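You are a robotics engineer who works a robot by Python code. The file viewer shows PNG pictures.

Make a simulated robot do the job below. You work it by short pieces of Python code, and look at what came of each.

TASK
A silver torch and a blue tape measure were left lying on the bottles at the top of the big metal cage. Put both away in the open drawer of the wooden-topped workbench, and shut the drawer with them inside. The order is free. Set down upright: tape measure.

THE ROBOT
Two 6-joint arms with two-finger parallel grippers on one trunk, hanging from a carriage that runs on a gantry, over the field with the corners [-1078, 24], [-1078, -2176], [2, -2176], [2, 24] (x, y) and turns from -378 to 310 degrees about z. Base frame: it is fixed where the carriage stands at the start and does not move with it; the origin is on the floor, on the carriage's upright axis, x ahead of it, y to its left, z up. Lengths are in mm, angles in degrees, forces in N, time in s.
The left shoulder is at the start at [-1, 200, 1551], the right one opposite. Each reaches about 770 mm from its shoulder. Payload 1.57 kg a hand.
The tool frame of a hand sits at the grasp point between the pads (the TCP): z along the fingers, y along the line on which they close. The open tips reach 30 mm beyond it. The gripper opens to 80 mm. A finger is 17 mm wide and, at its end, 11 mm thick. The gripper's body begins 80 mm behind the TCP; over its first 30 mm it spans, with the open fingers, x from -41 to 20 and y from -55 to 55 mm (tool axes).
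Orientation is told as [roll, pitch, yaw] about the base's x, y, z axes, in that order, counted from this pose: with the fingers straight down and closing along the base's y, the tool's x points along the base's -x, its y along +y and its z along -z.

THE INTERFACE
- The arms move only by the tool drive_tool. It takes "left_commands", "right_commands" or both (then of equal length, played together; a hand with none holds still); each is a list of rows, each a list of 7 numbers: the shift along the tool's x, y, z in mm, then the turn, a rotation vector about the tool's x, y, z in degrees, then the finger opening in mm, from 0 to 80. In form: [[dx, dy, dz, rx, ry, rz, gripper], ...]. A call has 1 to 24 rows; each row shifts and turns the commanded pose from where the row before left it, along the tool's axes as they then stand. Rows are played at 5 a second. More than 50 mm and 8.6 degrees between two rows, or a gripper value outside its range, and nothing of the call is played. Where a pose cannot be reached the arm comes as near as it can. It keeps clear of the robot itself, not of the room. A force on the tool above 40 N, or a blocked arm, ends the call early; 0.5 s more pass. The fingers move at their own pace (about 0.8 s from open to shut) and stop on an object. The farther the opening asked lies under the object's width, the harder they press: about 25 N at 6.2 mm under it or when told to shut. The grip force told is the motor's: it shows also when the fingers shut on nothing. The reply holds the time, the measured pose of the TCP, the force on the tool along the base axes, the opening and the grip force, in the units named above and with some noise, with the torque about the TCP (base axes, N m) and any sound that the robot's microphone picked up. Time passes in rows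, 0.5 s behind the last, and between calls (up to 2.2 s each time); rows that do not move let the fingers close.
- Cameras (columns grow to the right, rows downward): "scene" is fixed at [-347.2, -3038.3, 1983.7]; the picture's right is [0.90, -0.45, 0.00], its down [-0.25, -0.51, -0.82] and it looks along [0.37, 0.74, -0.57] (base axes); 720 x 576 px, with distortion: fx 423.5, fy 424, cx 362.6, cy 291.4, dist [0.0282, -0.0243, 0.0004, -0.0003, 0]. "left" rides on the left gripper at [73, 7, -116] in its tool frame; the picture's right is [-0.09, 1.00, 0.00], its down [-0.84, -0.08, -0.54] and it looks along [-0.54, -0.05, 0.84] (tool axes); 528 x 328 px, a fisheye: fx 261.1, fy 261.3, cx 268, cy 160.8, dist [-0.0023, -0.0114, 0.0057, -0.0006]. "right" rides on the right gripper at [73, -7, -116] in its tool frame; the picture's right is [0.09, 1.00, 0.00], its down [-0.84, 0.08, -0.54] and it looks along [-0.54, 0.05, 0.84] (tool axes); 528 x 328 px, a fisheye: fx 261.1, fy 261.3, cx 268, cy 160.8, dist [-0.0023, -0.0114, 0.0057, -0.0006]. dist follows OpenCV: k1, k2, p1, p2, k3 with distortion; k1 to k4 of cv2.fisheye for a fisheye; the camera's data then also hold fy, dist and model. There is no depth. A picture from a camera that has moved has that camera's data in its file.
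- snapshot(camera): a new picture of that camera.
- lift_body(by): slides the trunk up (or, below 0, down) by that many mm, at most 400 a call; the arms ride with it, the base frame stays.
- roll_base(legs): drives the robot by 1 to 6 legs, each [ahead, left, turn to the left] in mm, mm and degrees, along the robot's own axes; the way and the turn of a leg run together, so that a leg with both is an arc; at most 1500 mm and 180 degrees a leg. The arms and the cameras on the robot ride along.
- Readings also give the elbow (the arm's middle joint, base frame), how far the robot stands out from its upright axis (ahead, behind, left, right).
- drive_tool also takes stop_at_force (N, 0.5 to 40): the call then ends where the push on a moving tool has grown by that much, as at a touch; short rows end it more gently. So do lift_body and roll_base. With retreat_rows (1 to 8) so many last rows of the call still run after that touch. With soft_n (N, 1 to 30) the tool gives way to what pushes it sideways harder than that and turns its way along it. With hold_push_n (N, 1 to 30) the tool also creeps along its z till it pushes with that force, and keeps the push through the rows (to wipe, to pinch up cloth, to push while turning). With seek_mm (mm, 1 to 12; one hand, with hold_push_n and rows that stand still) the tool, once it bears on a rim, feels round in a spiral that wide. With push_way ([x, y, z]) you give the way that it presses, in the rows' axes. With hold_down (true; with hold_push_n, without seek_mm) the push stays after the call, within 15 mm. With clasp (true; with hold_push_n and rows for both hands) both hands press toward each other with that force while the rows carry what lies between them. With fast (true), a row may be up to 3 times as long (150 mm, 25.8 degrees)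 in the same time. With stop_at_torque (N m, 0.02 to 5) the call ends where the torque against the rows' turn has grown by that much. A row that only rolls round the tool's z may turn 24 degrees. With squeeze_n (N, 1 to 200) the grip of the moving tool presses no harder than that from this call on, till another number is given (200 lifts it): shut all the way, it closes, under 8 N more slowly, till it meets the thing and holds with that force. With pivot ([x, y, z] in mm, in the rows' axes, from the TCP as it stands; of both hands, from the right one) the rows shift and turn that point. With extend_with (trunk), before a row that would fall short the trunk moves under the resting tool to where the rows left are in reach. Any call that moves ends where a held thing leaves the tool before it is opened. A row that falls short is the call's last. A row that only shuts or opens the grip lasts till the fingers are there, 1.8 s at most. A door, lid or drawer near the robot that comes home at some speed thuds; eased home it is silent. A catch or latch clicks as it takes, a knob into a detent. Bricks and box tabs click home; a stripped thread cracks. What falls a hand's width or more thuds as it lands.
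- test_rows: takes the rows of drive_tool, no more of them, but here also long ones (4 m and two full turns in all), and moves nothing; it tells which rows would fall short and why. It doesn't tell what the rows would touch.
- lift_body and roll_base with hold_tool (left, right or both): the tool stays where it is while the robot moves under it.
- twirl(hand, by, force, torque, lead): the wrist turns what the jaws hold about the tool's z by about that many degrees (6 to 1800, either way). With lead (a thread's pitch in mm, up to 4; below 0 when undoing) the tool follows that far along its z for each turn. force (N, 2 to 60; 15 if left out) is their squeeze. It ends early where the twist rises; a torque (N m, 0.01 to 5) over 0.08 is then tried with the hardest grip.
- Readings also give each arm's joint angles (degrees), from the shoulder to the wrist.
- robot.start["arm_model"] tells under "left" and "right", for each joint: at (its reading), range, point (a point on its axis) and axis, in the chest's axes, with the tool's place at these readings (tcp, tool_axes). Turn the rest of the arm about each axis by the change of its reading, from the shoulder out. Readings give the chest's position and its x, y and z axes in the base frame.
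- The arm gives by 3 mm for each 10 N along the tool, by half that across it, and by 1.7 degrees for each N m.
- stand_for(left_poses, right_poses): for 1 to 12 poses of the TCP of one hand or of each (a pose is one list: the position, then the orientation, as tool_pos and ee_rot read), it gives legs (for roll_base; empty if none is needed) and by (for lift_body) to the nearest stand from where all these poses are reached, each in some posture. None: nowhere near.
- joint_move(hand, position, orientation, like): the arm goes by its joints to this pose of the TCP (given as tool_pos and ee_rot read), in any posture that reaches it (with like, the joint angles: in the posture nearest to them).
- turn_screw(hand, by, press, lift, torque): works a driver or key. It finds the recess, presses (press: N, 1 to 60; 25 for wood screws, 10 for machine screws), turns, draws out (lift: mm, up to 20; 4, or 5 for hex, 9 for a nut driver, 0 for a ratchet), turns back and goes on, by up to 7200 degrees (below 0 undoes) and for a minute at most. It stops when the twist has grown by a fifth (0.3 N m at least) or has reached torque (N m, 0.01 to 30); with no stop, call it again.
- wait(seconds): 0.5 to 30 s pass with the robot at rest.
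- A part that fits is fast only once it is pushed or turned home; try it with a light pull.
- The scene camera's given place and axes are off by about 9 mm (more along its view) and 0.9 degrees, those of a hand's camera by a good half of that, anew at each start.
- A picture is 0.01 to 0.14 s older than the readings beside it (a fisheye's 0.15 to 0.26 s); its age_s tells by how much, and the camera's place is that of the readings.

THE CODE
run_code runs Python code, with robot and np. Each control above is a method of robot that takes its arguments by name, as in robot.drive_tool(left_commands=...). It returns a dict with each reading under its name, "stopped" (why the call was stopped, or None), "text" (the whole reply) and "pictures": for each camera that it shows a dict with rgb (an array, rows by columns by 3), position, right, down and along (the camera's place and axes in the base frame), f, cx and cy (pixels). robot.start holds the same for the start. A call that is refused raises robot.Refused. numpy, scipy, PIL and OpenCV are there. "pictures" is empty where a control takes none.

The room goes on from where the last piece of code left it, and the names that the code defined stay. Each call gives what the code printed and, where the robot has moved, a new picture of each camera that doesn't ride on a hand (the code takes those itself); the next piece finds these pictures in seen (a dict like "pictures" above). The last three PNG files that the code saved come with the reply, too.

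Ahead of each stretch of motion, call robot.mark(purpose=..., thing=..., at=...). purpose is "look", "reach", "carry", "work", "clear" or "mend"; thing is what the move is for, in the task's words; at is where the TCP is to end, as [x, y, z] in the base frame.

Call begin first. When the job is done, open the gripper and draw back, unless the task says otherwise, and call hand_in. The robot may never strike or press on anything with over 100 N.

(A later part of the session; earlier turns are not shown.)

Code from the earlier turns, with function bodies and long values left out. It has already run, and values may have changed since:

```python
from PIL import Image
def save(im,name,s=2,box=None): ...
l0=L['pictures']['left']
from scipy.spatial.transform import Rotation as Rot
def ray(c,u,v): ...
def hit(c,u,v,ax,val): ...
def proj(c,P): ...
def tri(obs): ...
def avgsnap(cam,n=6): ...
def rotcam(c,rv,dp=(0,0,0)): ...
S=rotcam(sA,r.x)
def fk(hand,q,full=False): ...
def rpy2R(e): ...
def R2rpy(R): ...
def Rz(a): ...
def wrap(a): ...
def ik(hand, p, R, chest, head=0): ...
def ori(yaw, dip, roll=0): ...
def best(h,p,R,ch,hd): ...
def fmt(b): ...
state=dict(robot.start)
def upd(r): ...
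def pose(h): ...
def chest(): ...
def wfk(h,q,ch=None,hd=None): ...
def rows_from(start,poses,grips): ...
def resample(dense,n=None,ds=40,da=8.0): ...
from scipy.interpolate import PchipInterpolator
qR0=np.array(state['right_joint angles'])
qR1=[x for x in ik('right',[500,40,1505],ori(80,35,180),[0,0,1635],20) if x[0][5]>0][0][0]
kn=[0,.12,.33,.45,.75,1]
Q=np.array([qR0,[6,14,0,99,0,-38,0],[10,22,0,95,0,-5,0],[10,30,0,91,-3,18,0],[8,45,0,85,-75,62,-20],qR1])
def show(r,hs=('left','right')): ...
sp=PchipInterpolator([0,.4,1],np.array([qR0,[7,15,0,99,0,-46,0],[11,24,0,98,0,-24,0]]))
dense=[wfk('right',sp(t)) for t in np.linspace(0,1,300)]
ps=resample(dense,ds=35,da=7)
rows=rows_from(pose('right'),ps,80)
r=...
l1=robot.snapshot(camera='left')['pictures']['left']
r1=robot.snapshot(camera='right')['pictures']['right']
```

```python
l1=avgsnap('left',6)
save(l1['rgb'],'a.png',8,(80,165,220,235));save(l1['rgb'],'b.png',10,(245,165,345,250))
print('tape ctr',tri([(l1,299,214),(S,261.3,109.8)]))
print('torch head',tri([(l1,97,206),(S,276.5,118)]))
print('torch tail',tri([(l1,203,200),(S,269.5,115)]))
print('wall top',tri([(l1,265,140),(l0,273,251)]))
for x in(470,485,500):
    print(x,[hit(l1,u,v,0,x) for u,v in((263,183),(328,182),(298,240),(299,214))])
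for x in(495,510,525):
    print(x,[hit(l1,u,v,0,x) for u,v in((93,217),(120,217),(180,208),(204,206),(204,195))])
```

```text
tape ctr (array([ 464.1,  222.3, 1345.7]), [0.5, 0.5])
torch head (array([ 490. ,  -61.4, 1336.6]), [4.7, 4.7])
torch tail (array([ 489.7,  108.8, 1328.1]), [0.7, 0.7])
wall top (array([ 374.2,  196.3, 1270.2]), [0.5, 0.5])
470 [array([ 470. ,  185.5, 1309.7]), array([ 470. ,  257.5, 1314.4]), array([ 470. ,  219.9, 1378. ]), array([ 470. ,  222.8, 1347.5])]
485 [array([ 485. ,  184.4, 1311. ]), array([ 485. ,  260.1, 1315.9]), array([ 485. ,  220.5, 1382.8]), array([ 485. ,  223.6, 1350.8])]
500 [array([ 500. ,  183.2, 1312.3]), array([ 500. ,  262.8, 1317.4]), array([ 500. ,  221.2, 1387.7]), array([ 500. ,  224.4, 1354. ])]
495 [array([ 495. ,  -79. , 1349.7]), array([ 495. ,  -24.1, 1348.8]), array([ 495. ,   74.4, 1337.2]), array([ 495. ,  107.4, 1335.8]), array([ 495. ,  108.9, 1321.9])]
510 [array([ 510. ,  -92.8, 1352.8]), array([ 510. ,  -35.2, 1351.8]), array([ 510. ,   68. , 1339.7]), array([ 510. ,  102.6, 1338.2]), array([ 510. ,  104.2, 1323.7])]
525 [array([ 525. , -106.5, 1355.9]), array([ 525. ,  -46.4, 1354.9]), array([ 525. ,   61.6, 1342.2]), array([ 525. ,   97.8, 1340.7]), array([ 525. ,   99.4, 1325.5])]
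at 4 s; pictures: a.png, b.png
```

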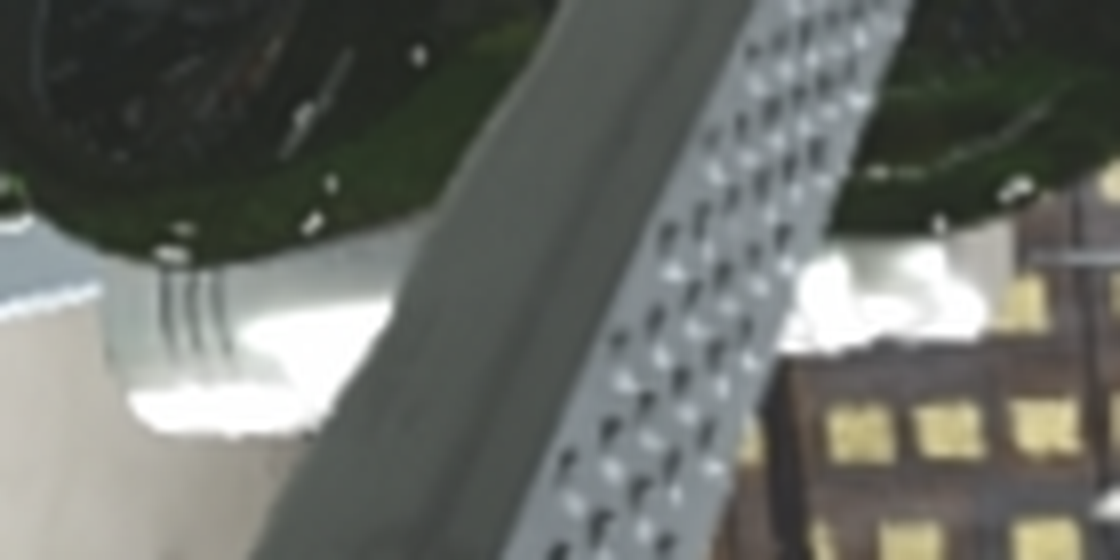

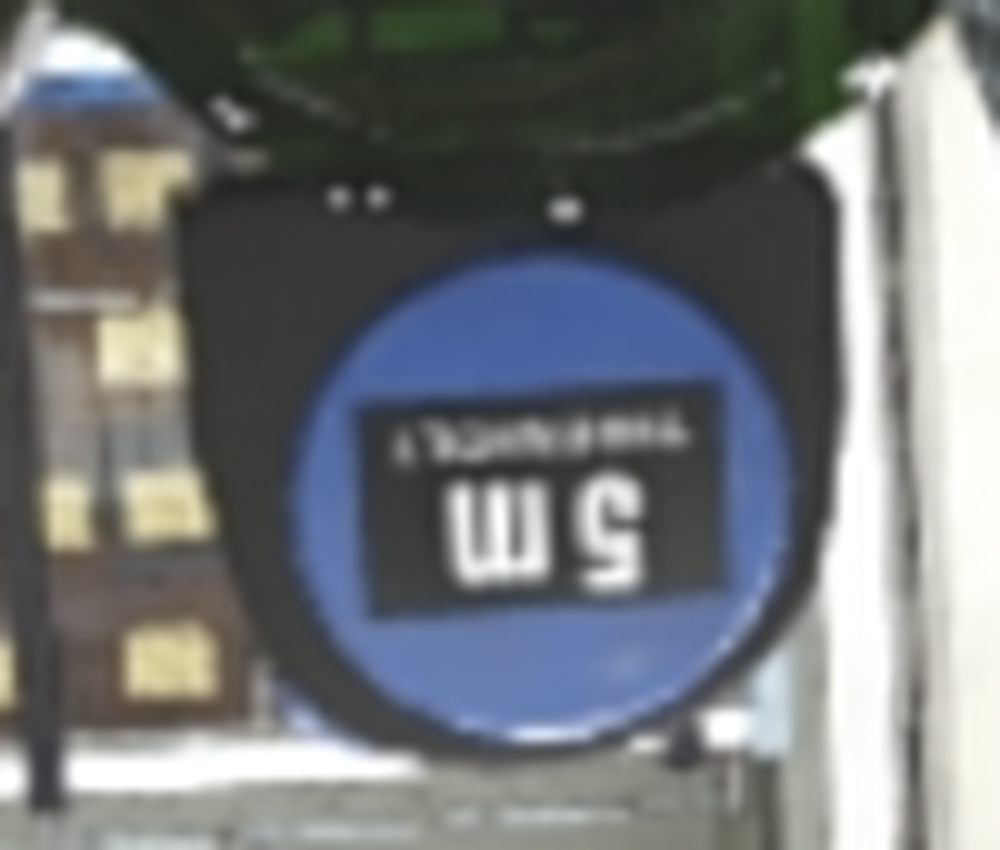

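```python
ch,hd=chest()
for p in([490,10,1335],[490,0,1400],[485,-20,1440],[470,-30,1460]):
    for dip in(35,45,55):
        print(p,dip,'R',fmt(best('right',p,ori(90,dip,180),ch,hd)))
for p in([482,222,1350],[482,222,1400],[478,250,1440],[460,260,1460]):
    for dip in(35,45,55,62):
        print(p,dip,'L',fmt(best('left',p,ori(-90,dip,180),ch,hd)),' | ',fmt(best('left',p,ori(-100,dip,180),ch,hd)),' | ',fmt(best('left',p,ori(80,dip,180),ch,hd)))
```

```text
[490, 10, 1335] 35 R   -3   51    0   46 -125   92  -83 m23
[490, 10, 1335] 45 R   -6   51    0   52 -135   95  -77 m20
[490, 10, 1335] 55 R   -9   54    0   53 -145   99  -73 m16
[490, 0, 1400] 35 R   -2   52    0   58 -124  100  -72 m15
[490, 0, 1400] 45 R   -5   55    0   61 -133  104  -68 m11
[490, 0, 1400] 55 R   -8   58    0   61 -143  108  -67 m7
[485, -20, 1440] 35 R    0   54    0   65 -121  106  -66 m9
[485, -20, 1440] 45 R   -3   57    0   66 -131  111  -64 m4
[485, -20, 1440] 55 R   -6   60    0   66 -141  116  -63 m-1
[470, -30, 1460] 35 R    2   53    0   73 -119  111  -60 m4
[470, -30, 1460] 45 R   -1   56    0   74 -128  116  -59 m-1
[470, -30, 1460] 55 R   -5   59    0   73 -138  121  -59 m-6
[482, 222, 1350] 35 L none  |  none  |   -19   46    0   58  123  106   83 m9
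[482, 222, 1350] 45 L   21   60    0   37 -135  110 -100 m5  |  none  |   -16   47    0   65  132  110   79 m5
[482, 222, 1350] 55 L   18   57    0   50 -143  114  -94 m1  |    17   66    0   31 -147  110 -109 m5  |   -13   48    0   69  141  113   76 m2
[482, 222, 1350] 62 L   15   56    0   56 -150  116  -92 m-1  |    14   61    0   44 -152  115 -104 m0  |   -10   49    0   70  149  116   75 m-1
[482, 222, 1400] 35 L   23   65    0   31 -125  112  -98 m3  |  none  |   -19   49    0   65  120  111   74 m4
[482, 222, 1400] 45 L   21   61    0   46 -132  117  -92 m-2  |  none  |   -16   51    0   70  129  115   71 m0
[482, 222, 1400] 55 L   18   60    0   55 -141  120  -88 m-5  |    17   67    0   39 -144  119 -102 m-4  |   -13   52    0   72  139  119   70 m-4
[482, 222, 1400] 62 L   15   60    0   60 -147  123  -88 m-8  |    14   65    0   49 -150  122 -100 m-7  |   -10   54    0   73  146  122   70 m-7
[478, 250, 1440] 35 L   26   70    0   29 -125  117  -98 m-2  |  none  |   -16   50    0   74  118  113   64 m2
[478, 250, 1440] 45 L   24   67    0   44 -131  121  -91 m-6  |  none  |   -13   52    0   77  127  118   62 m-3
[478, 250, 1440] 55 L   21   65    0   53 -139  125  -88 m-10  |    20   73    0   37 -144  123 -103 m-8  |    -9   55    0   78  137  123   62 m-8
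[478, 250, 1440] 62 L   18   65    0   58 -146  127  -88 m-12  |    17   70    0   47 -149  126 -101 m-11  |    -7   57    0   77  144  127   63 m-12
[460, 260, 1460] 35 L   28   66    0   44 -120  124  -88 m-9  |  none  |   -16   48    0   83  115  116   56 m-1
[460, 260, 1460] 45 L   26   65    0   54 -127  127  -85 m-12  |    24   74    0   33 -134  126 -102 m-11  |   -12   51    0   85  123  122   55 m-7
[460, 260, 1460] 55 L   22   64    0   61 -136  131  -84 m-16  |    21   70    0   49 -140  130  -98 m-15  |    -9   54    0   85  133  128   55 m-13
[460, 260, 1460] 62 L   20   64    0   65 -143  133  -85 m-18  |    19   68    0   56 -146  133  -97 m-18  |    -6   57    0   84  141  132   57 m-17
at 4 s; pictures: none, as the robot has not moved
```

```python
def qfor(h,p,R_):
    ch,hd=chest();return [x for x in ik(h,p,R_,ch,hd) if x[0][5]>0][0]
P=np.array([488,-25,1440.]);Rr=ori(90,45,180)
q1,mg=qfor('right',P,Rr);q0=np.array(state['right_joint angles'])
for t in np.linspace(0,1,8): print(wfk('right',q0+(q1-q0)*t)[0])
robot.mark(purpose='reach',thing='silver torch',at=[490,10,1332])
r=show(robot.joint_move(hand='right',position=P.tolist(),orientation=R2rpy(Rr).tolist(),like=q1.tolist()))
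r2=avgsnap('right',5);save(r2['rgb'],'a.png',2.5)
print(r2['position'],r2['along'])
```

```text
[ 582.6 -313.4 1498.8]
[ 582.9 -299.6 1585.9]
[ 572.3 -238.2 1651.3]
[ 558.8 -148.5 1673.5]
[ 546.1  -60.4 1645.8]
[ 533.2   -2.6 1579.7]
[ 515.5    8.5 1501. ]
[ 488.   -25.1 1440.1]
t 7.2 stopped: None base [1.6, 0.8, -0.1] chest [-1.5, 0.0, 1636.1]
  left [321.4, 199.7, 1285.4] [0.0, -57.3, 0.0] F [0.1, -0.4, 0.1] w 79.9 0.0 q [0.0, -25.0, 0.0, 137.4, 0.0, -55.0, 0.0] el [-100.4, 200.3, 1349.0]
  right [486.5, -24.8, 1440.3] [0.2, 45.0, -90.0] F [0.9, 0.2, -0.4] w 80.0 0.1 q [-1.8, 57.2, 0.0, 65.7, -130.8, 111.2, -64.4] el [273.3, -190.9, 1500.6]
[ 481.4  -56.3 1574.1] [ 0.1  0.2 -1. ]
at 7 s; pictures: scene, a.png
```

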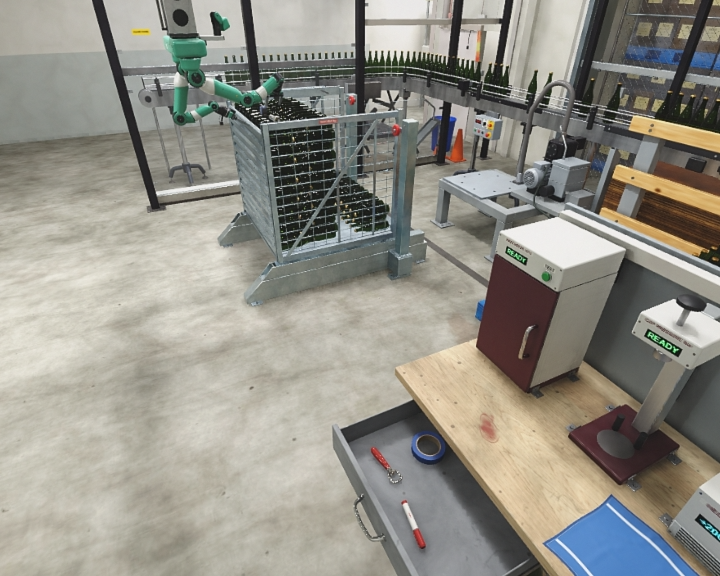

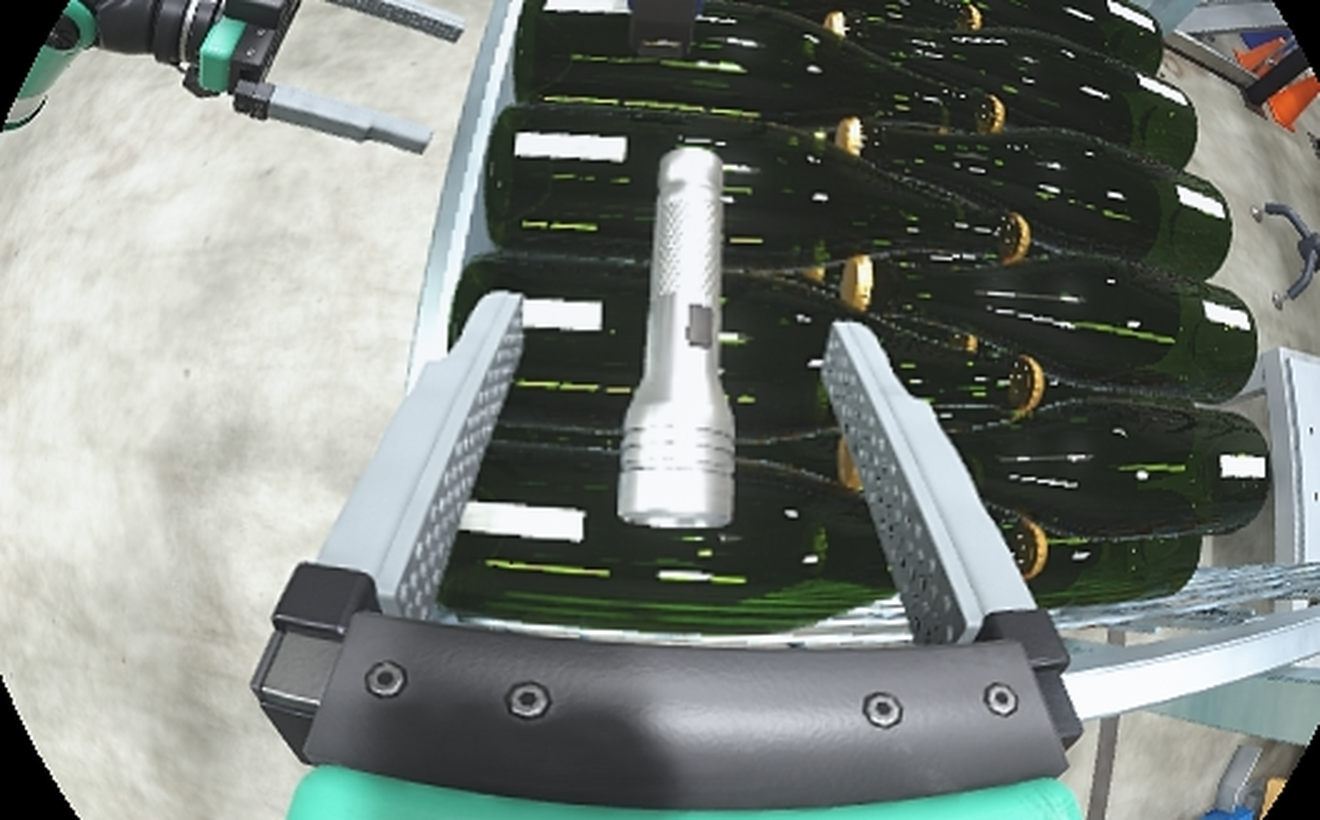

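```python
from PIL import ImageDraw
def overlay(c,pts,name,s=3,box=None,lines=()):
    I=Image.fromarray(np.asarray(c['rgb']).astype(np.uint8));box=box or (0,0,I.width,I.height)
    I=I.crop(box);I=I.resize((int(I.width*s),int(I.height*s)),Image.LANCZOS);D=ImageDraw.Draw(I)
    f=lambda P:[((u+.5-box[0])*s,(v+.5-box[1])*s) for u,v in proj(c,P)]
    if len(pts):
        for x,y in f(pts): D.ellipse([x-2.5,y-2.5,x+2.5,y+2.5],fill=(255,0,0))
    for ln in lines:
        ln=np.array(ln,float);P=np.concatenate([np.linspace(a,b,12) for a,b in zip(ln[:-1],ln[1:])]);D.line(f(P),fill=(255,0,255),width=1)
    I.save(name)
def tips(h):
    p,R_=pose(h);w=state[h+'_grip_width']/2
    return [p+R_@np.array([x,y,30]) for x in(-8.5,8.5) for y in(-w,w,-w-11,w+11)]
overlay(r2,tips('right')+tips('left'),'a.png',5,(130,0,380,230))
l2=avgsnap('left',4)
overlay(l2,tips('right')+tips('left'),'b.png',3)
print('tail',tri([(r2,276.5,63),(l1,205,198)]),'head',tri([(r2,269.5,207),(l1,94,201)]))
for z in(1325,1331):
    print(z,[hit(r2,u,v,2,z) for u,v in((263,72),(288.5,72),(259,125),(287.5,125),(257,147),(287,147),(247,195),(293,195))])
print('switch',hit(r2,279,121,2,1345),hit(r2,279,138,2,1345))
print('tape base',hit(r2,254,21.5,2,1311),hit(r2,275,22.5,2,1311))
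print('gaps',hit(r2,240,105,2,1275),hit(r2,240,176,2,1275),hit(r2,240,41,2,1295))
```

```text
tail (array([ 497.4,  109.3, 1326.2]), [0.3, 0.3]) head (array([ 492. ,  -55.1, 1324.7]), [10.7, 10.7])
1325 [array([ 483.3,   96.7, 1325. ]), array([ 511.5,   99.9, 1325. ]), array([ 483.5,   33.9, 1325. ]), array([ 512.5,   36.5, 1325. ]), array([ 483.2,   10.7, 1325. ]), array([ 513. ,   13.1, 1325. ]), array([ 477. ,  -37.1, 1325. ]), array([ 521.1,  -34.1, 1325. ])]
1331 [array([ 483.2,   93. , 1331. ]), array([ 510.7,   96.1, 1331. ]), array([ 483.5,   31.7, 1331. ]), array([ 511.8,   34.2, 1331. ]), array([ 483.2,    9.1, 1331. ]), array([ 512.2,   11.5, 1331. ]), array([ 477.1,  -37.5, 1331. ]), array([ 520.2,  -34.7, 1331. ])]
switch [ 501.8   32.3 1345. ] [ 502.7   15.5 1345. ]
tape base [ 466.   184.6 1311. ] [ 493.4  186.  1311. ]
gaps [ 458.4   76.7 1275. ] [ 466.4  -11.9 1275. ] [ 449.9  161.8 1295. ]
at 7 s; pictures: a.png, b.png
```

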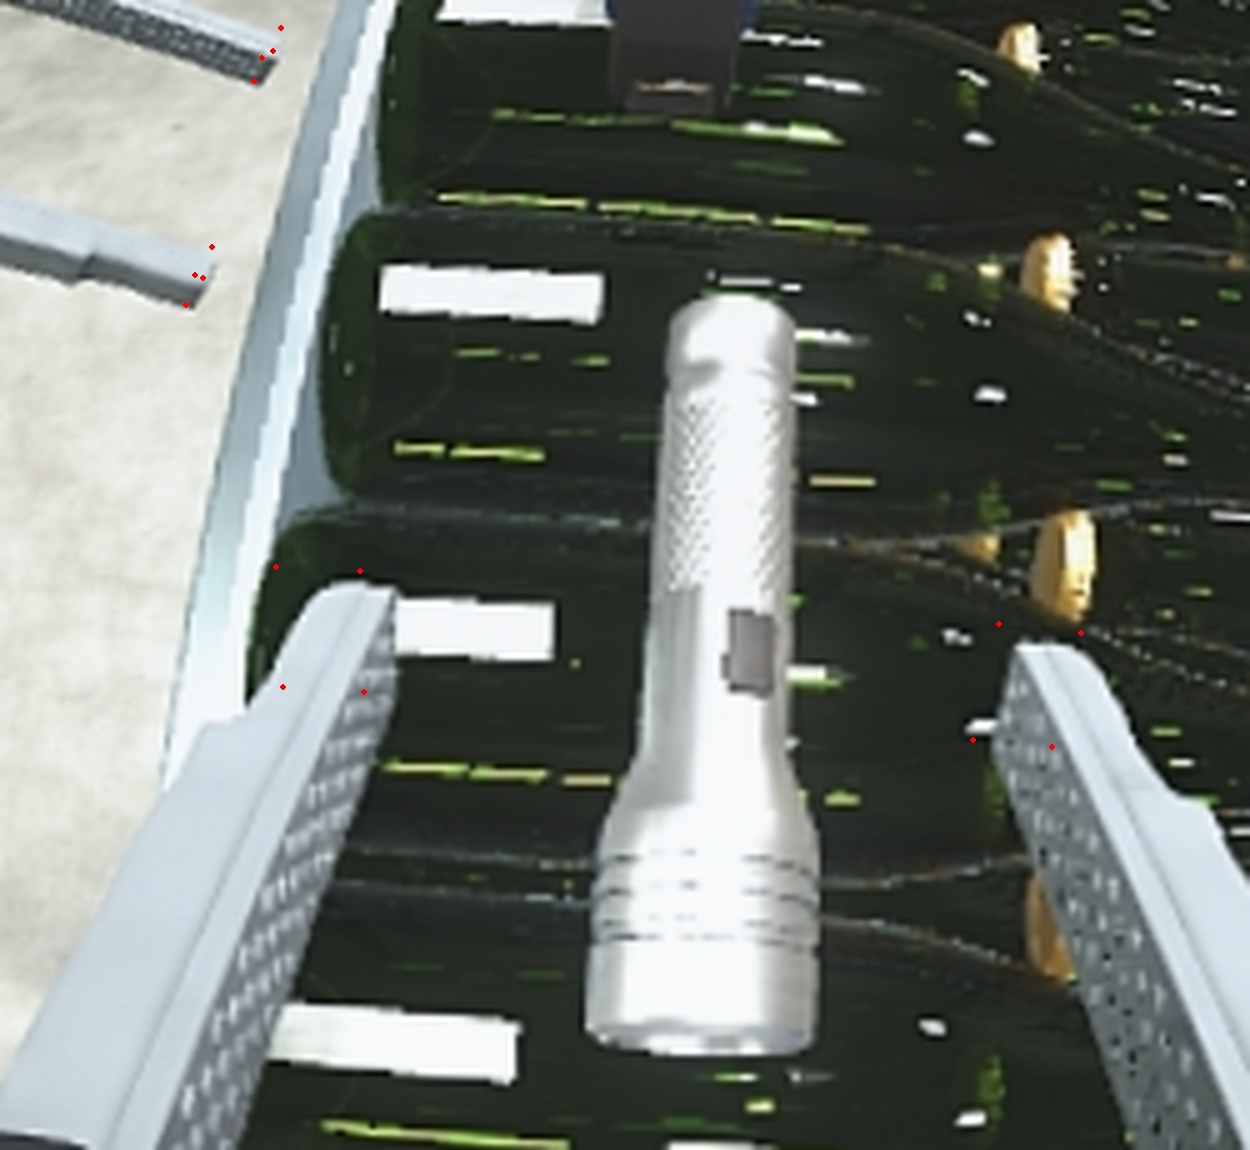

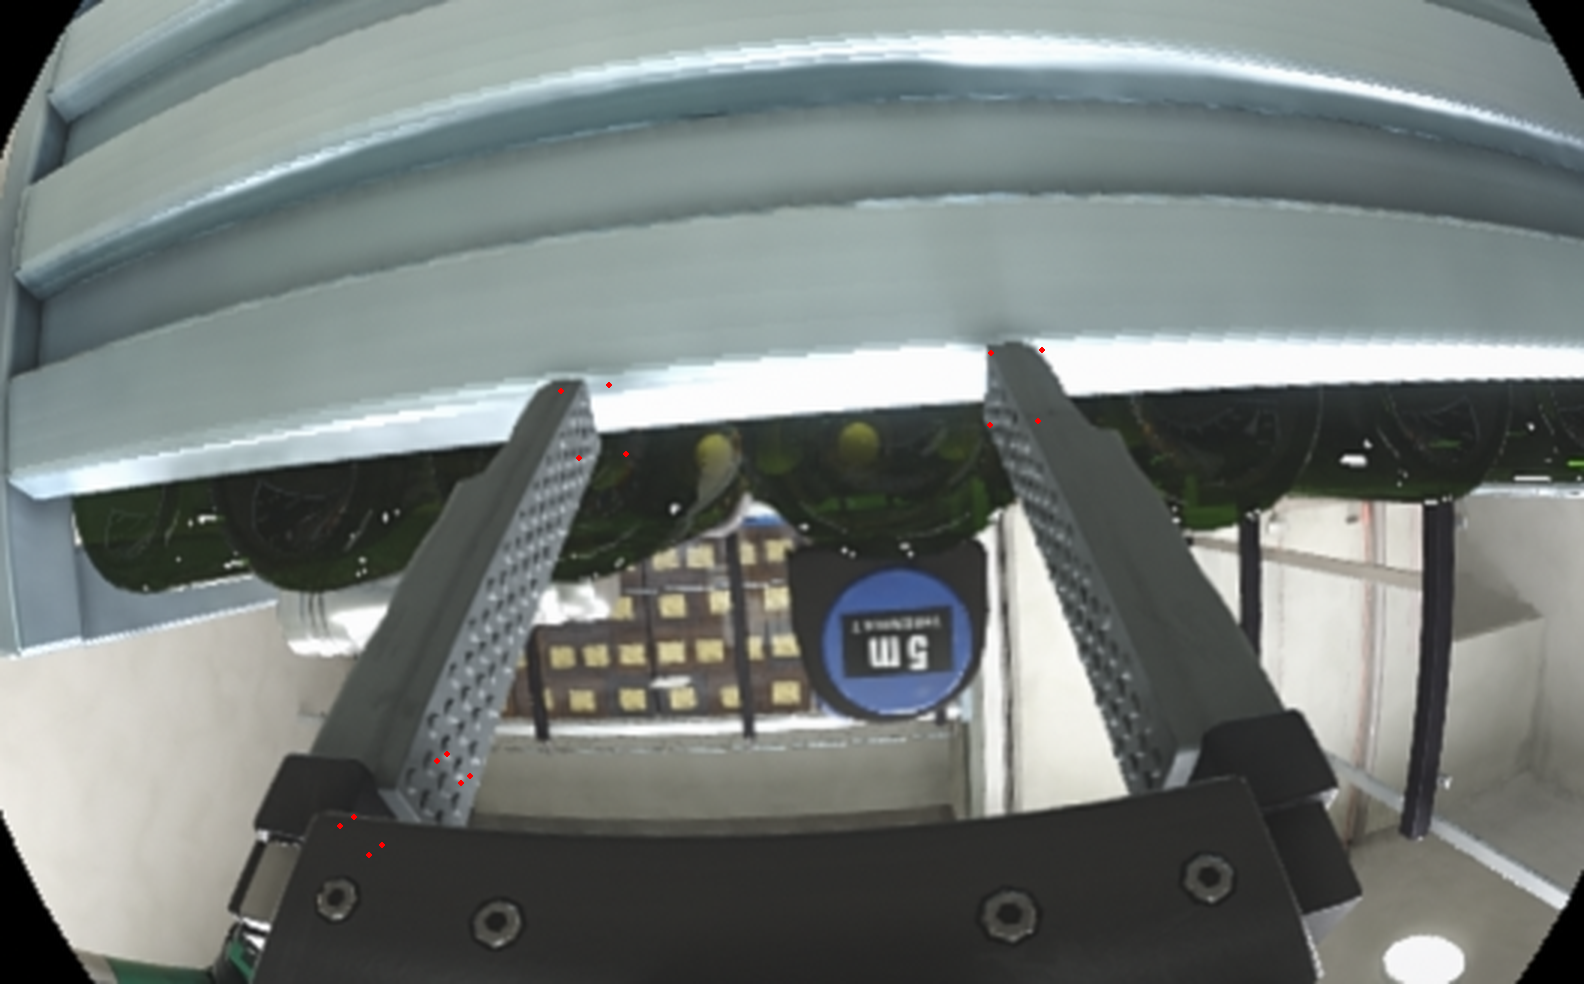

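```python
from scipy.spatial.transform import Slerp
def path(h,wps,ds=35,da=7,n=None,ease=True,start=None):
    st=start or pose(h);W=[st]+[(np.array(p,float),R_) for p,R_ in wps]
    c=[0]
    for (p,R_),(p2,R2) in zip(W[:-1],W[1:]): c.append(c[-1]+max(np.linalg.norm(p2-p)/ds,np.degrees(Rot.from_matrix(R_.T@R2).magnitude())/da,1e-3))
    c=np.array(c);pp=PchipInterpolator(c,np.array([w[0] for w in W]));sl=Slerp(c,Rot.from_matrix([w[1] for w in W]))
    n=n or int(np.ceil(c[-1]*(1.15 if ease else 1)))+(1 if ease else 0)
    t=np.arange(1,n+1)/n
    if ease: t=t-0.3*np.sin(2*np.pi*t)/(2*np.pi)
    t=np.clip(t*c[-1],0,c[-1])
    return [(pp(x),sl(x).as_matrix()) for x in t]
def go(h,wps,g,ds=35,da=7,n=None,ease=True,test=True,**kw):
    ps=path(h,wps,ds,da,n,ease);rows=rows_from(pose(h),ps,g)
    if test:
        t=robot.test_rows(**{h+'_commands':rows})['text']
        if 'every row is in reach' not in t: print('NOT RUN',t);return None
    return show(robot.drive_tool(**{h+'_commands':rows},**kw),(h,))
Rg=ori(90.5,50,180)
r=go('right',[([495,8,1378],Rg)],60,ds=25)
r3=avgsnap('right',5);overlay(r3,tips('right'),'a.png',2.5)
```

```text
t 8.8 stopped: None base [1.6, 0.8, -0.1] chest [-1.6, 0.0, 1636.1]
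  right [493.9, 7.4, 1377.3] [-0.1, 39.9, -89.7] F [0.3, 0.0, 0.3] w 60.0 0.1 q [-7.2, 56.2, 0.0, 55.3, -139.3, 102.3, -70.9] el [265.9, -165.5, 1494.1]
   right joints allow a turn about the tool's z of [240.0, -100.0]
at 9 s; pictures: scene, a.png
```

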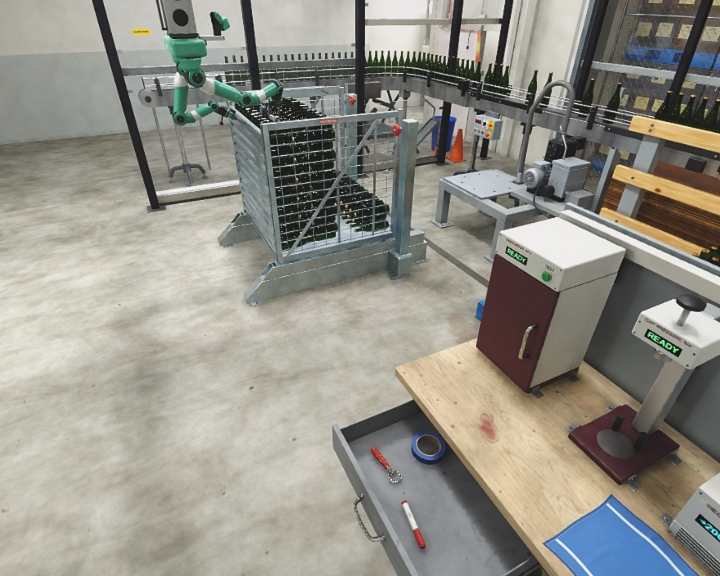

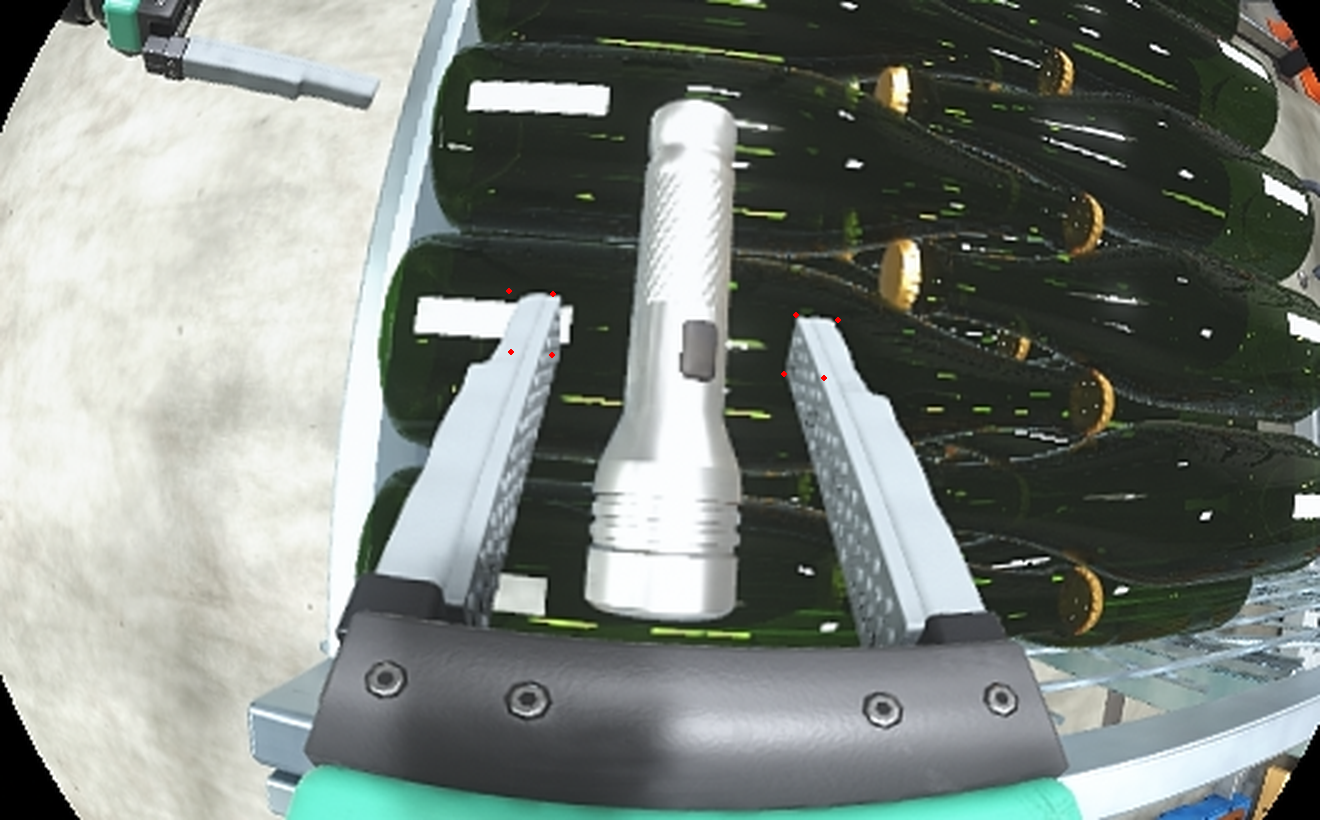

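```python
print('switch',tri([(r2,279.7,121.3),(r3,279.5,128)]),tri([(r2,279,138),(r3,278.5,151.5)]))
print('cap',tri([(r2,342.5,112.7),(r3,360,109.5)]))
for z in(1322,1327,1332):
    a=[hit(r3,u,v,2,z) for u,v in((259.5,55),(294,55),(252,128),(291,128),(234.5,228),(295,230))]
    b=[hit(r2,u,v,2,z) for u,v in((263,68),(288.7,68),(259.3,121),(288,121),(247,200),(293.3,201))]
    print(z,a,b)
print(r3['position'],pose('right')[0]+pose('right')[1]@[73,-7,-116])
```

```text
switch (array([ 502.6,   35.3, 1336.7]), [0.7, 0.7]) (array([ 503.2,   19.3, 1333.1]), [0.5, 0.5])
cap (array([ 597.9,   89. , 1253.3]), [0.7, 0.7])
1322 [array([ 482.4,  100.3, 1322. ]), array([ 510.9,  103.8, 1322. ]), array([ 482.5,   37.2, 1322. ]), array([ 511.9,   40. , 1322. ]), array([ 476. ,  -37.8, 1322. ]), array([ 520.5,  -36. , 1322. ])] [array([ 482.9,  103.9, 1322. ]), array([ 511.9,  107.2, 1322. ]), array([ 483.6,   39.4, 1322. ]), array([ 513.2,   42.1, 1322. ]), array([ 477.3,  -41.7, 1322. ]), array([ 522.2,  -39.7, 1322. ])]
1327 [array([ 482.6,   97.4, 1327. ]), array([ 510.3,  100.8, 1327. ]), array([ 482.6,   36. , 1327. ]), array([ 511.2,   38.7, 1327. ]), array([ 476.3,  -37.1, 1327. ]), array([ 519.6,  -35.3, 1327. ])] [array([ 482.9,  100.7, 1327. ]), array([ 511.3,  104. , 1327. ]), array([ 483.5,   37.5, 1327. ]), array([ 512.6,   40.1, 1327. ]), array([ 477.3,  -42. , 1327. ]), array([ 521.4,  -40.1, 1327. ])]
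1332 [array([ 482.7,   94.5, 1332. ]), array([ 509.7,   97.8, 1332. ]), array([ 482.7,   34.7, 1332. ]), array([ 510.6,   37.4, 1332. ]), array([ 476.6,  -36.4, 1332. ]), array([ 518.7,  -34.6, 1332. ])] [array([ 482.9,   97.6, 1332. ]), array([ 510.7,  100.7, 1332. ]), array([ 483.5,   35.6, 1332. ]), array([ 512. ,   38.2, 1332. ]), array([ 477.4,  -42.3, 1332. ]), array([ 520.6,  -40.4, 1332. ])]
[ 487.6  -10.6 1512.8] [ 487.2  -11.  1513.1]
at 9 s; pictures: none, as the robot has not moved
```

```python
r=go('right',[([496,12,1338.5],Rg)],60,ds=12,stop_at_force=4)
if r and not r['stopped']:
    r=show(robot.drive_tool(right_commands=[[0,0,0,0,0,0,0]]),('right',))
r4=avgsnap('right',3);save(r4['rgb'],'a.png',2)
l3=avgsnap('left',3);save(l3['rgb'][::-1,::-1],'b.png',2)
```

```text
t 10.8 stopped: None base [1.6, 0.8, -0.1] chest [-1.5, 0.0, 1636.1]
  right [498.0, 11.5, 1340.2] [-0.1, 39.9, -89.7] F [1.2, 0.1, 0.3] w 60.0 0.0 q [-7.7, 55.4, 0.0, 47.6, -140.3, 95.5, -76.1] el [267.8, -161.3, 1492.4]
   right joints allow a turn about the tool's z of [240.0, -90.0]
t 11.8 stopped: None base [1.6, 0.8, -0.1] chest [-1.6, 0.0, 1636.1]
  right [497.7, 11.5, 1340.1] [-0.2, 39.8, -89.2] F [-0.3, -0.7, 0.0] w 29.2 25.2 q [-7.7, 55.7, 0.0, 47.1, -140.3, 95.5, -76.5] el [266.8, -163.1, 1489.3]
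   left_mean force [-0.18, -0.33, 0.01]
   right_mean force [0.03, -0.08, -0.15]
   right joints allow a turn about the tool's z of [240.0, -90.0]
at 12 s; pictures: scene, a.png, b.png
```

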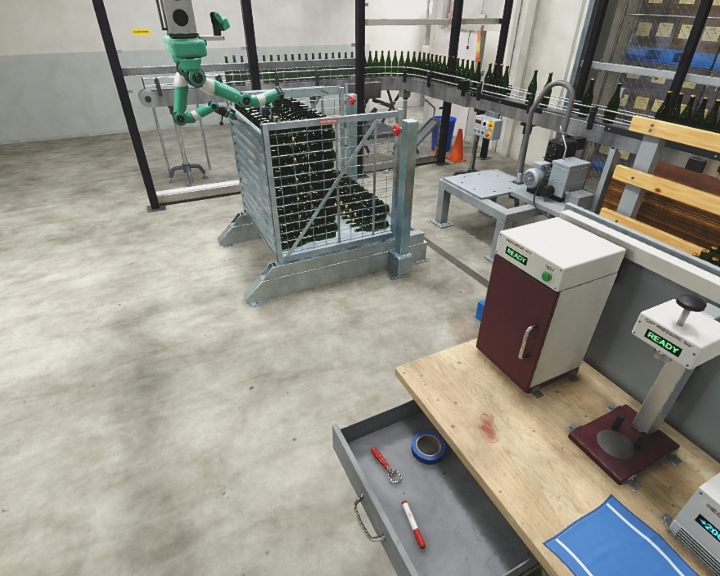

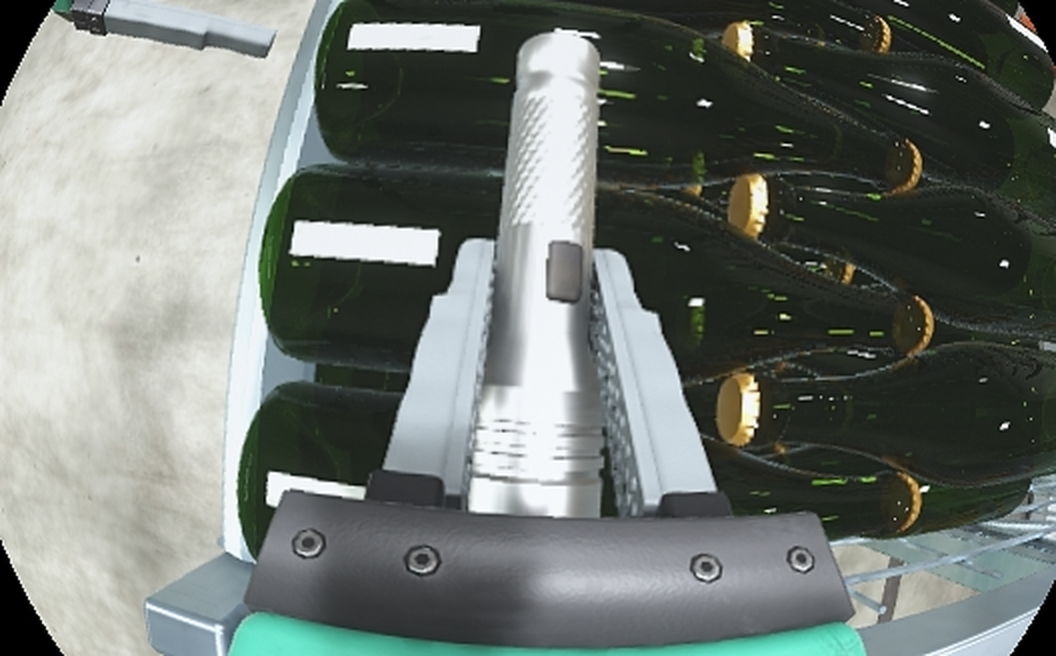

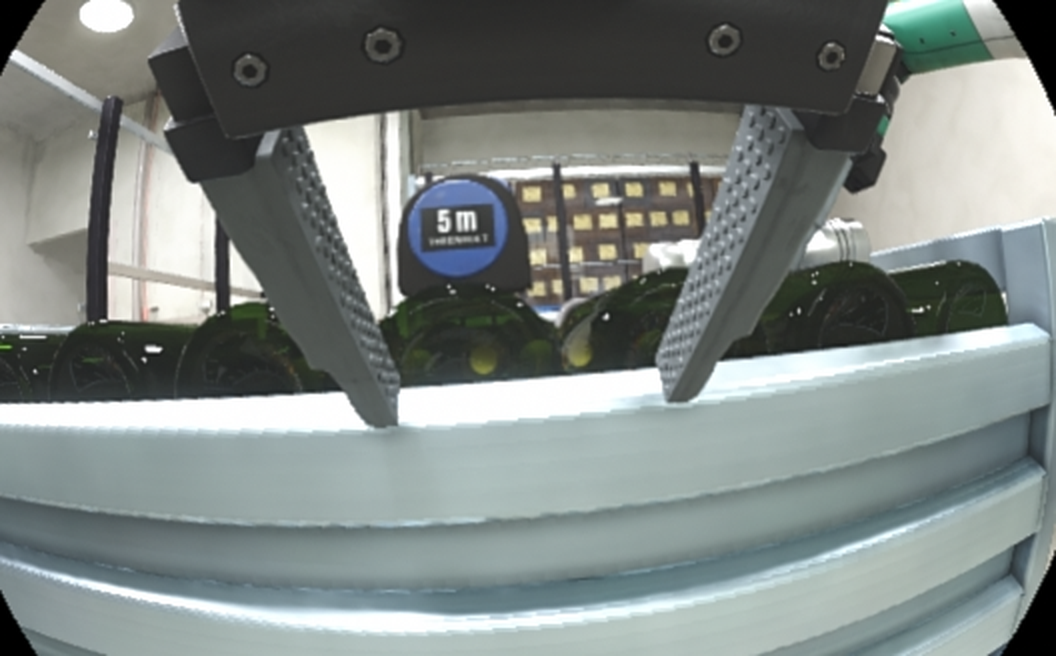

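```python
torch_grasp=pose('right')
n=8
pR=path('right',[([497,10,1375],torch_grasp[1]),([492,-10,1420],ori(90,48,180))],n=n)
pL=path('left',[([325,199.7,1370],ori(0,13)),([345,199.7,1470],ori(0,-8))],n=n)
ch,hd=chest()
for p,R_ in pL: print(p,[ (x[0].round(),round(x[1])) for x in ik('left',p,R_,ch,hd) if x[0][5]<0])
rr=rows_from(pose('right'),pR,0);rl=rows_from(pose('left'),pL,80)
t=robot.test_rows(left_commands=rl,right_commands=rr)['text'];print(t)
```

```text
[ 321.5  199.6 1300.6] [(array([  0., -26.,   0., 139.,   0., -52.,  -0.]), 3)]
[ 322.1  199.7 1319.6] [(array([  0., -28.,   0., 141.,   0., -47.,  -0.]), 6)]
[ 323.3  199.7 1344.1] [(array([  0., -29.,   0., 142.,   0., -42.,  -0.]), 5)]
[ 325.2  199.7 1372.9] [(array([  0., -30.,   0., 144.,   0., -36.,  -0.]), 3)]
[ 329.2  199.7 1402.7] [(array([  0., -30.,   0., 145.,   0., -31.,  -0.]), 2)]
[ 334.7  199.7 1429.6] [(array([  0., -28.,   0., 145.,   0., -27.,  -0.]), 2)]
[ 340.1  199.7 1451.6] [(array([  0., -26.,   0., 145.,   0., -25.,  -0.]), 2)]
[ 345.   199.7 1470. ] [(array([  0., -25.,   0., 145.,   0., -23.,  -0.]), 2)]
every row is in reach
at 12 s; pictures: scene
```

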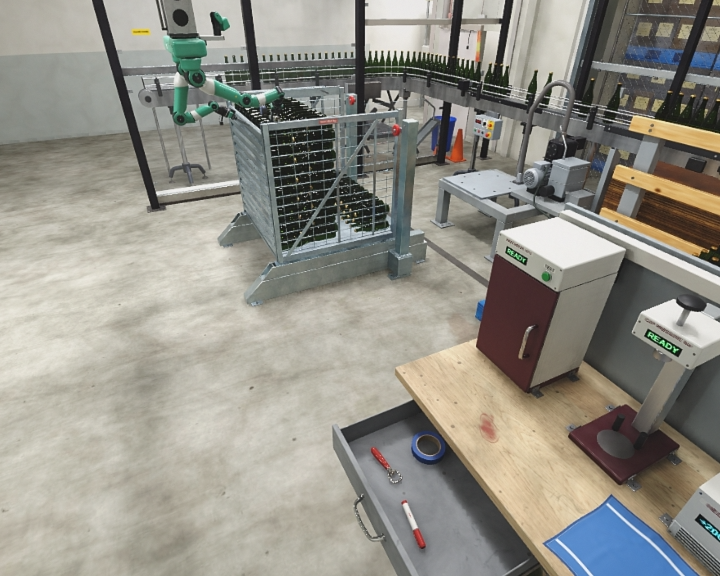

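```python
n=12
pR=path('right',[([497,10,1375],torch_grasp[1]),([495,-15,1415],ori(86,49,180)),([497,-140,1430],ori(60,48,180))],n=n,ds=25)
pL=path('left',[([335,199.7,1372],ori(0,13)),([400,199.7,1480],ori(0,-8))],n=n)
rr=rows_from(pose('right'),pR,0);rl=rows_from(pose('left'),pL,80)
t=robot.test_rows(left_commands=rl,right_commands=rr)['text'];print(t)
print([round(qfor('right',*x)[1]) for x in pR])
if 'every row is in reach' in t:
    robot.mark(purpose='carry',thing='silver torch',at=[497,-140,1430])
    r=show(robot.drive_tool(left_commands=rl,right_commands=rr))
    r5=avgsnap('right',3);save(r5['rgb'],'a.png',2)
```

```text
every row is in reach
[17, 15, 13, 10, 7, 6, 5, 4, 4, 3, 3, 3]
t 14.8 stopped: None base [1.6, 0.8, -0.1] chest [-1.6, 0.0, 1636.1]
  left [398.4, 201.1, 1479.8] [-179.2, -82.1, 179.1] F [-0.5, -1.0, 0.9] w 79.9 0.1 q [0.6, -12.0, 0.0, 139.3, 1.5, -29.4, -1.1] el [-29.4, 201.4, 1328.5]
  right [496.1, -139.7, 1425.9] [-0.2, 42.4, -120.2] F [-0.1, -0.4, -1.2] w 29.2 25.1 q [9.8, 45.5, 0.0, 90.1, -137.0, 111.3, -44.7] el [233.6, -240.0, 1446.5]
   left joints allow a turn about the tool's z of [170.0, -170.0]
   right joints allow a turn about the tool's z of [210.0, -120.0]
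at 15 s; pictures: scene, a.png
```

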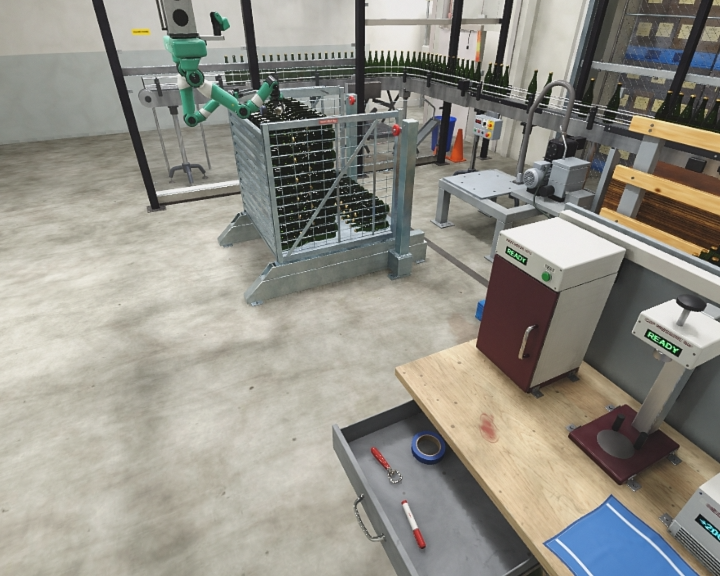

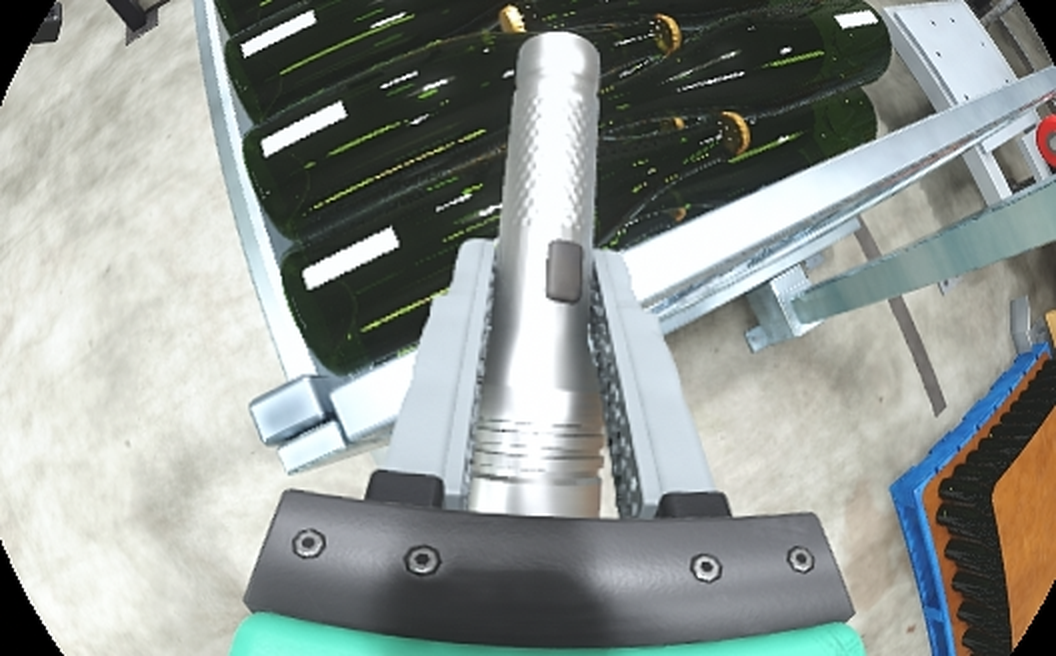

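```python
for by in(-170,-200,-230):
    print(by,[fmt(best('left',p,ori(88,d,180),[-1.5,by,1636],0)) for p,d in(([481,175,1445],45),([481,214,1354],55),([481,200,1420],55))])
robot.mark(purpose='reach',thing='blue tape measure',at=[481,214,1354])
r=show(robot.roll_base(legs=[[0,-200,0]]))
P=np.array([481,175,1445.]);Rl=ori(88,47,180)
q1,mg=qfor('left',P,Rl);q0=np.array(state['left_joint angles']);print(q1,mg)
W=np.array([wfk('left',q0+(q1-q0)*t)[0] for t in np.linspace(0,1,8)]);print(W)
if not r['stopped'] and mg>1 and W[:,2].min()>1440:
    r=show(robot.joint_move(hand='left',position=P.tolist(),orientation=R2rpy(Rl).tolist(),like=q1.tolist()))
    l4=avgsnap('left',5);overlay(l4,tips('left'),'a.png',2.5)
```

```text
-170 ['  -2   55    0   71  129  115   62 m0', '   7   50    0   65  144  106   68 m9', '   5   56    0   70  141  115   63 m0']
-200 ['   2   55    0   71  130  112   60 m3', '  10   51    0   63  145  103   66 m12', '   8   57    0   68  142  113   61 m2']
-230 ['   6   56    0   70  132  110   59 m5', '  14   53    0   60  146  100   65 m15', '  12   58    0   66  144  110   59 m5']
t 16.5 stopped: None base [-2.3, -205.2, 0.1] chest [-1.7, -204.8, 1636.2]
  left [398.2, -3.5, 1480.5] [-179.3, -82.0, 179.1] F [0.0, 0.0, -0.1] w 79.9 0.1 q [0.7, -11.8, 0.0, 139.3, 1.6, -29.5, -1.2] el [-29.7, -5.3, 1332.9]
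  right [495.0, -343.6, 1425.0] [-0.2, 42.5, -120.1] F [-0.1, -0.8, -1.9] w 29.1 24.9 q [9.7, 45.5, 0.0, 90.1, -137.1, 111.3, -44.7] el [234.7, -446.9, 1449.5]
[  3.1  56.2   0.   70.7 132.5 112.9  59.9] 2.11464396262501
[[ 398.4   -2.8 1480.9]
 [ 424.4   -9.2 1556.9]
 [ 432.6   33.5 1617.2]
 [ 438.8  108.4 1638.8]
 [ 451.8  184.2 1614. ]
 [ 470.3  229.3 1554.7]
 [ 484.2  225.1 1487.8]
 [ 481.   175.  1445. ]]
t 20.6 stopped: None base [-3.7, -207.7, -0.1] chest [-1.8, -204.4, 1637.1]
  left [480.7, 174.8, 1445.1] [0.2, 43.1, -91.7] F [0.3, -0.3, 0.4] w 79.9 0.0 q [3.2, 56.0, 0.0, 71.1, 132.4, 112.9, 59.9] el [267.5, 10.7, 1493.5]
  right [495.9, -344.8, 1425.3] [-0.2, 42.5, -120.1] F [-0.1, 0.9, -2.2] w 29.1 25.1 q [9.7, 45.5, 0.0, 90.1, -137.1, 111.3, -44.7] el [236.8, -446.7, 1446.5]
at 21 s; pictures: scene, a.png
```

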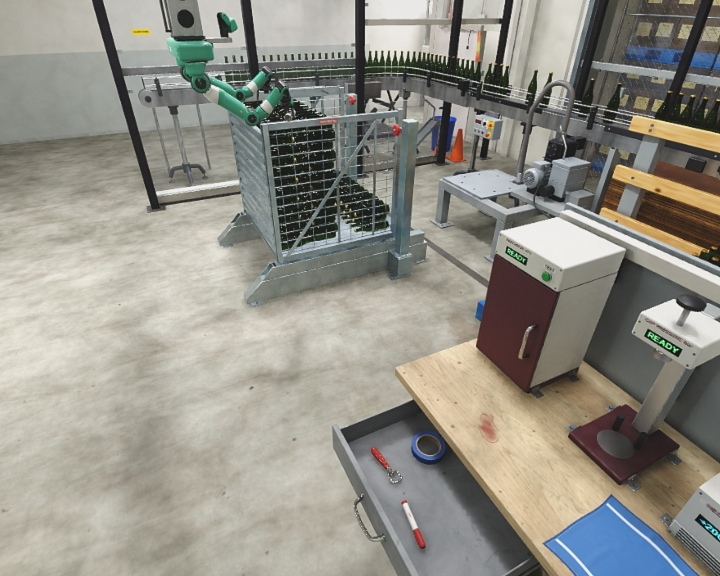

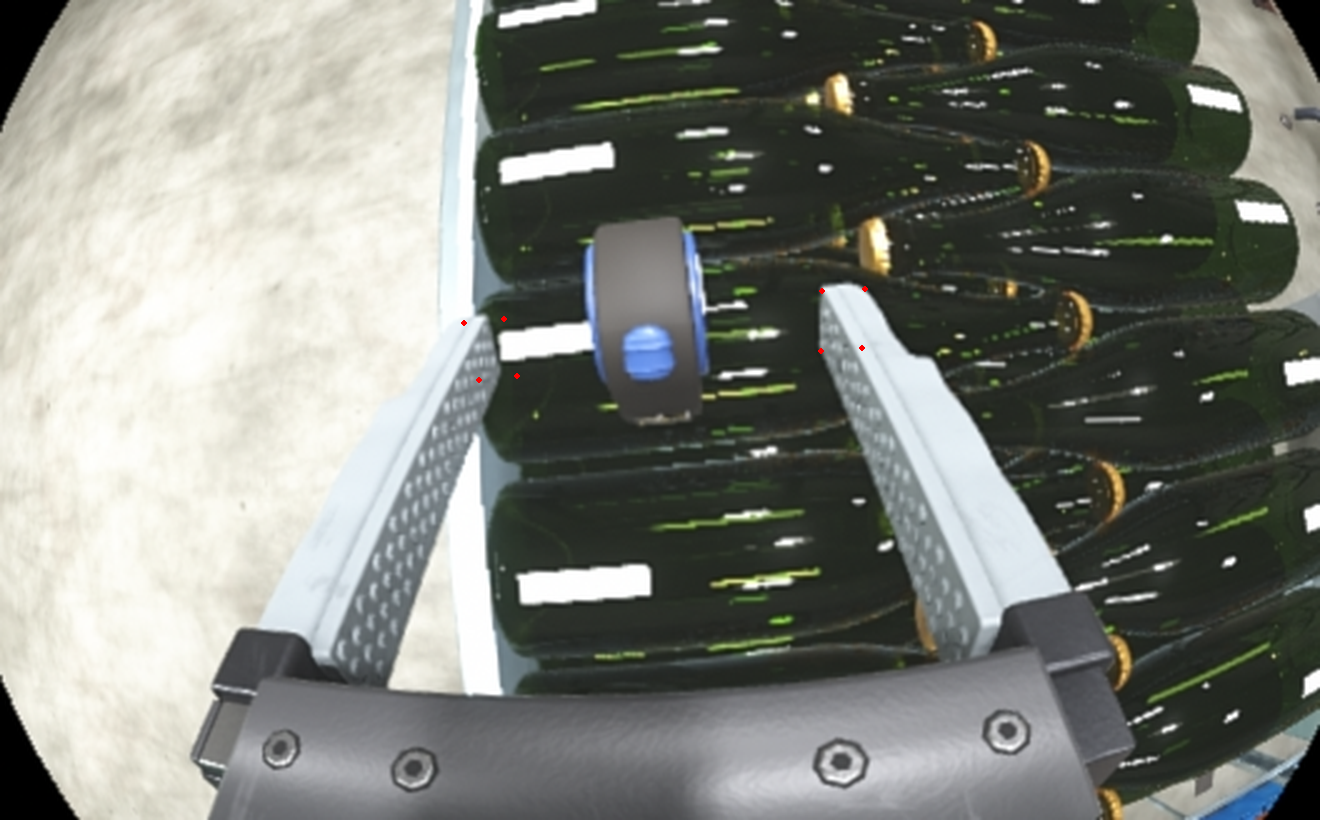

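```python
save(l4['rgb'],'a.png',10,(215,75,305,180))
for nm,(u,v),z in (('L disc',(234,115),1360),('R disc',(281.5,113),1360),('L disc2',(238.5,145),1352),('R disc2',(283.3,143),1352),('rim far L',(238.5,90),1360),('rim far R',(272,86.5),1360),('base L',(249,168),1314),('base R',(279,165.5),1314)):
    print(nm,hit(l4,u,v,2,z))
print(tri([(l4,259,137),(l1,274.5,236.5)]))
```

```text
L disc [ 452.3  234.6 1360. ]
R disc [ 495.2  231.  1360. ]
L disc2 [ 453.1  208.1 1352. ]
R disc2 [ 493.8  205.2 1352. ]
rim far L [ 458.   259.2 1360. ]
rim far R [ 489.5  258.5 1360. ]
base L [ 456.4  192.2 1314. ]
base R [ 487.6  191.4 1314. ]
(array([ 474.4,  199.8, 1375. ]), [6.8, 6.8])
at 21 s; pictures: a.png
```

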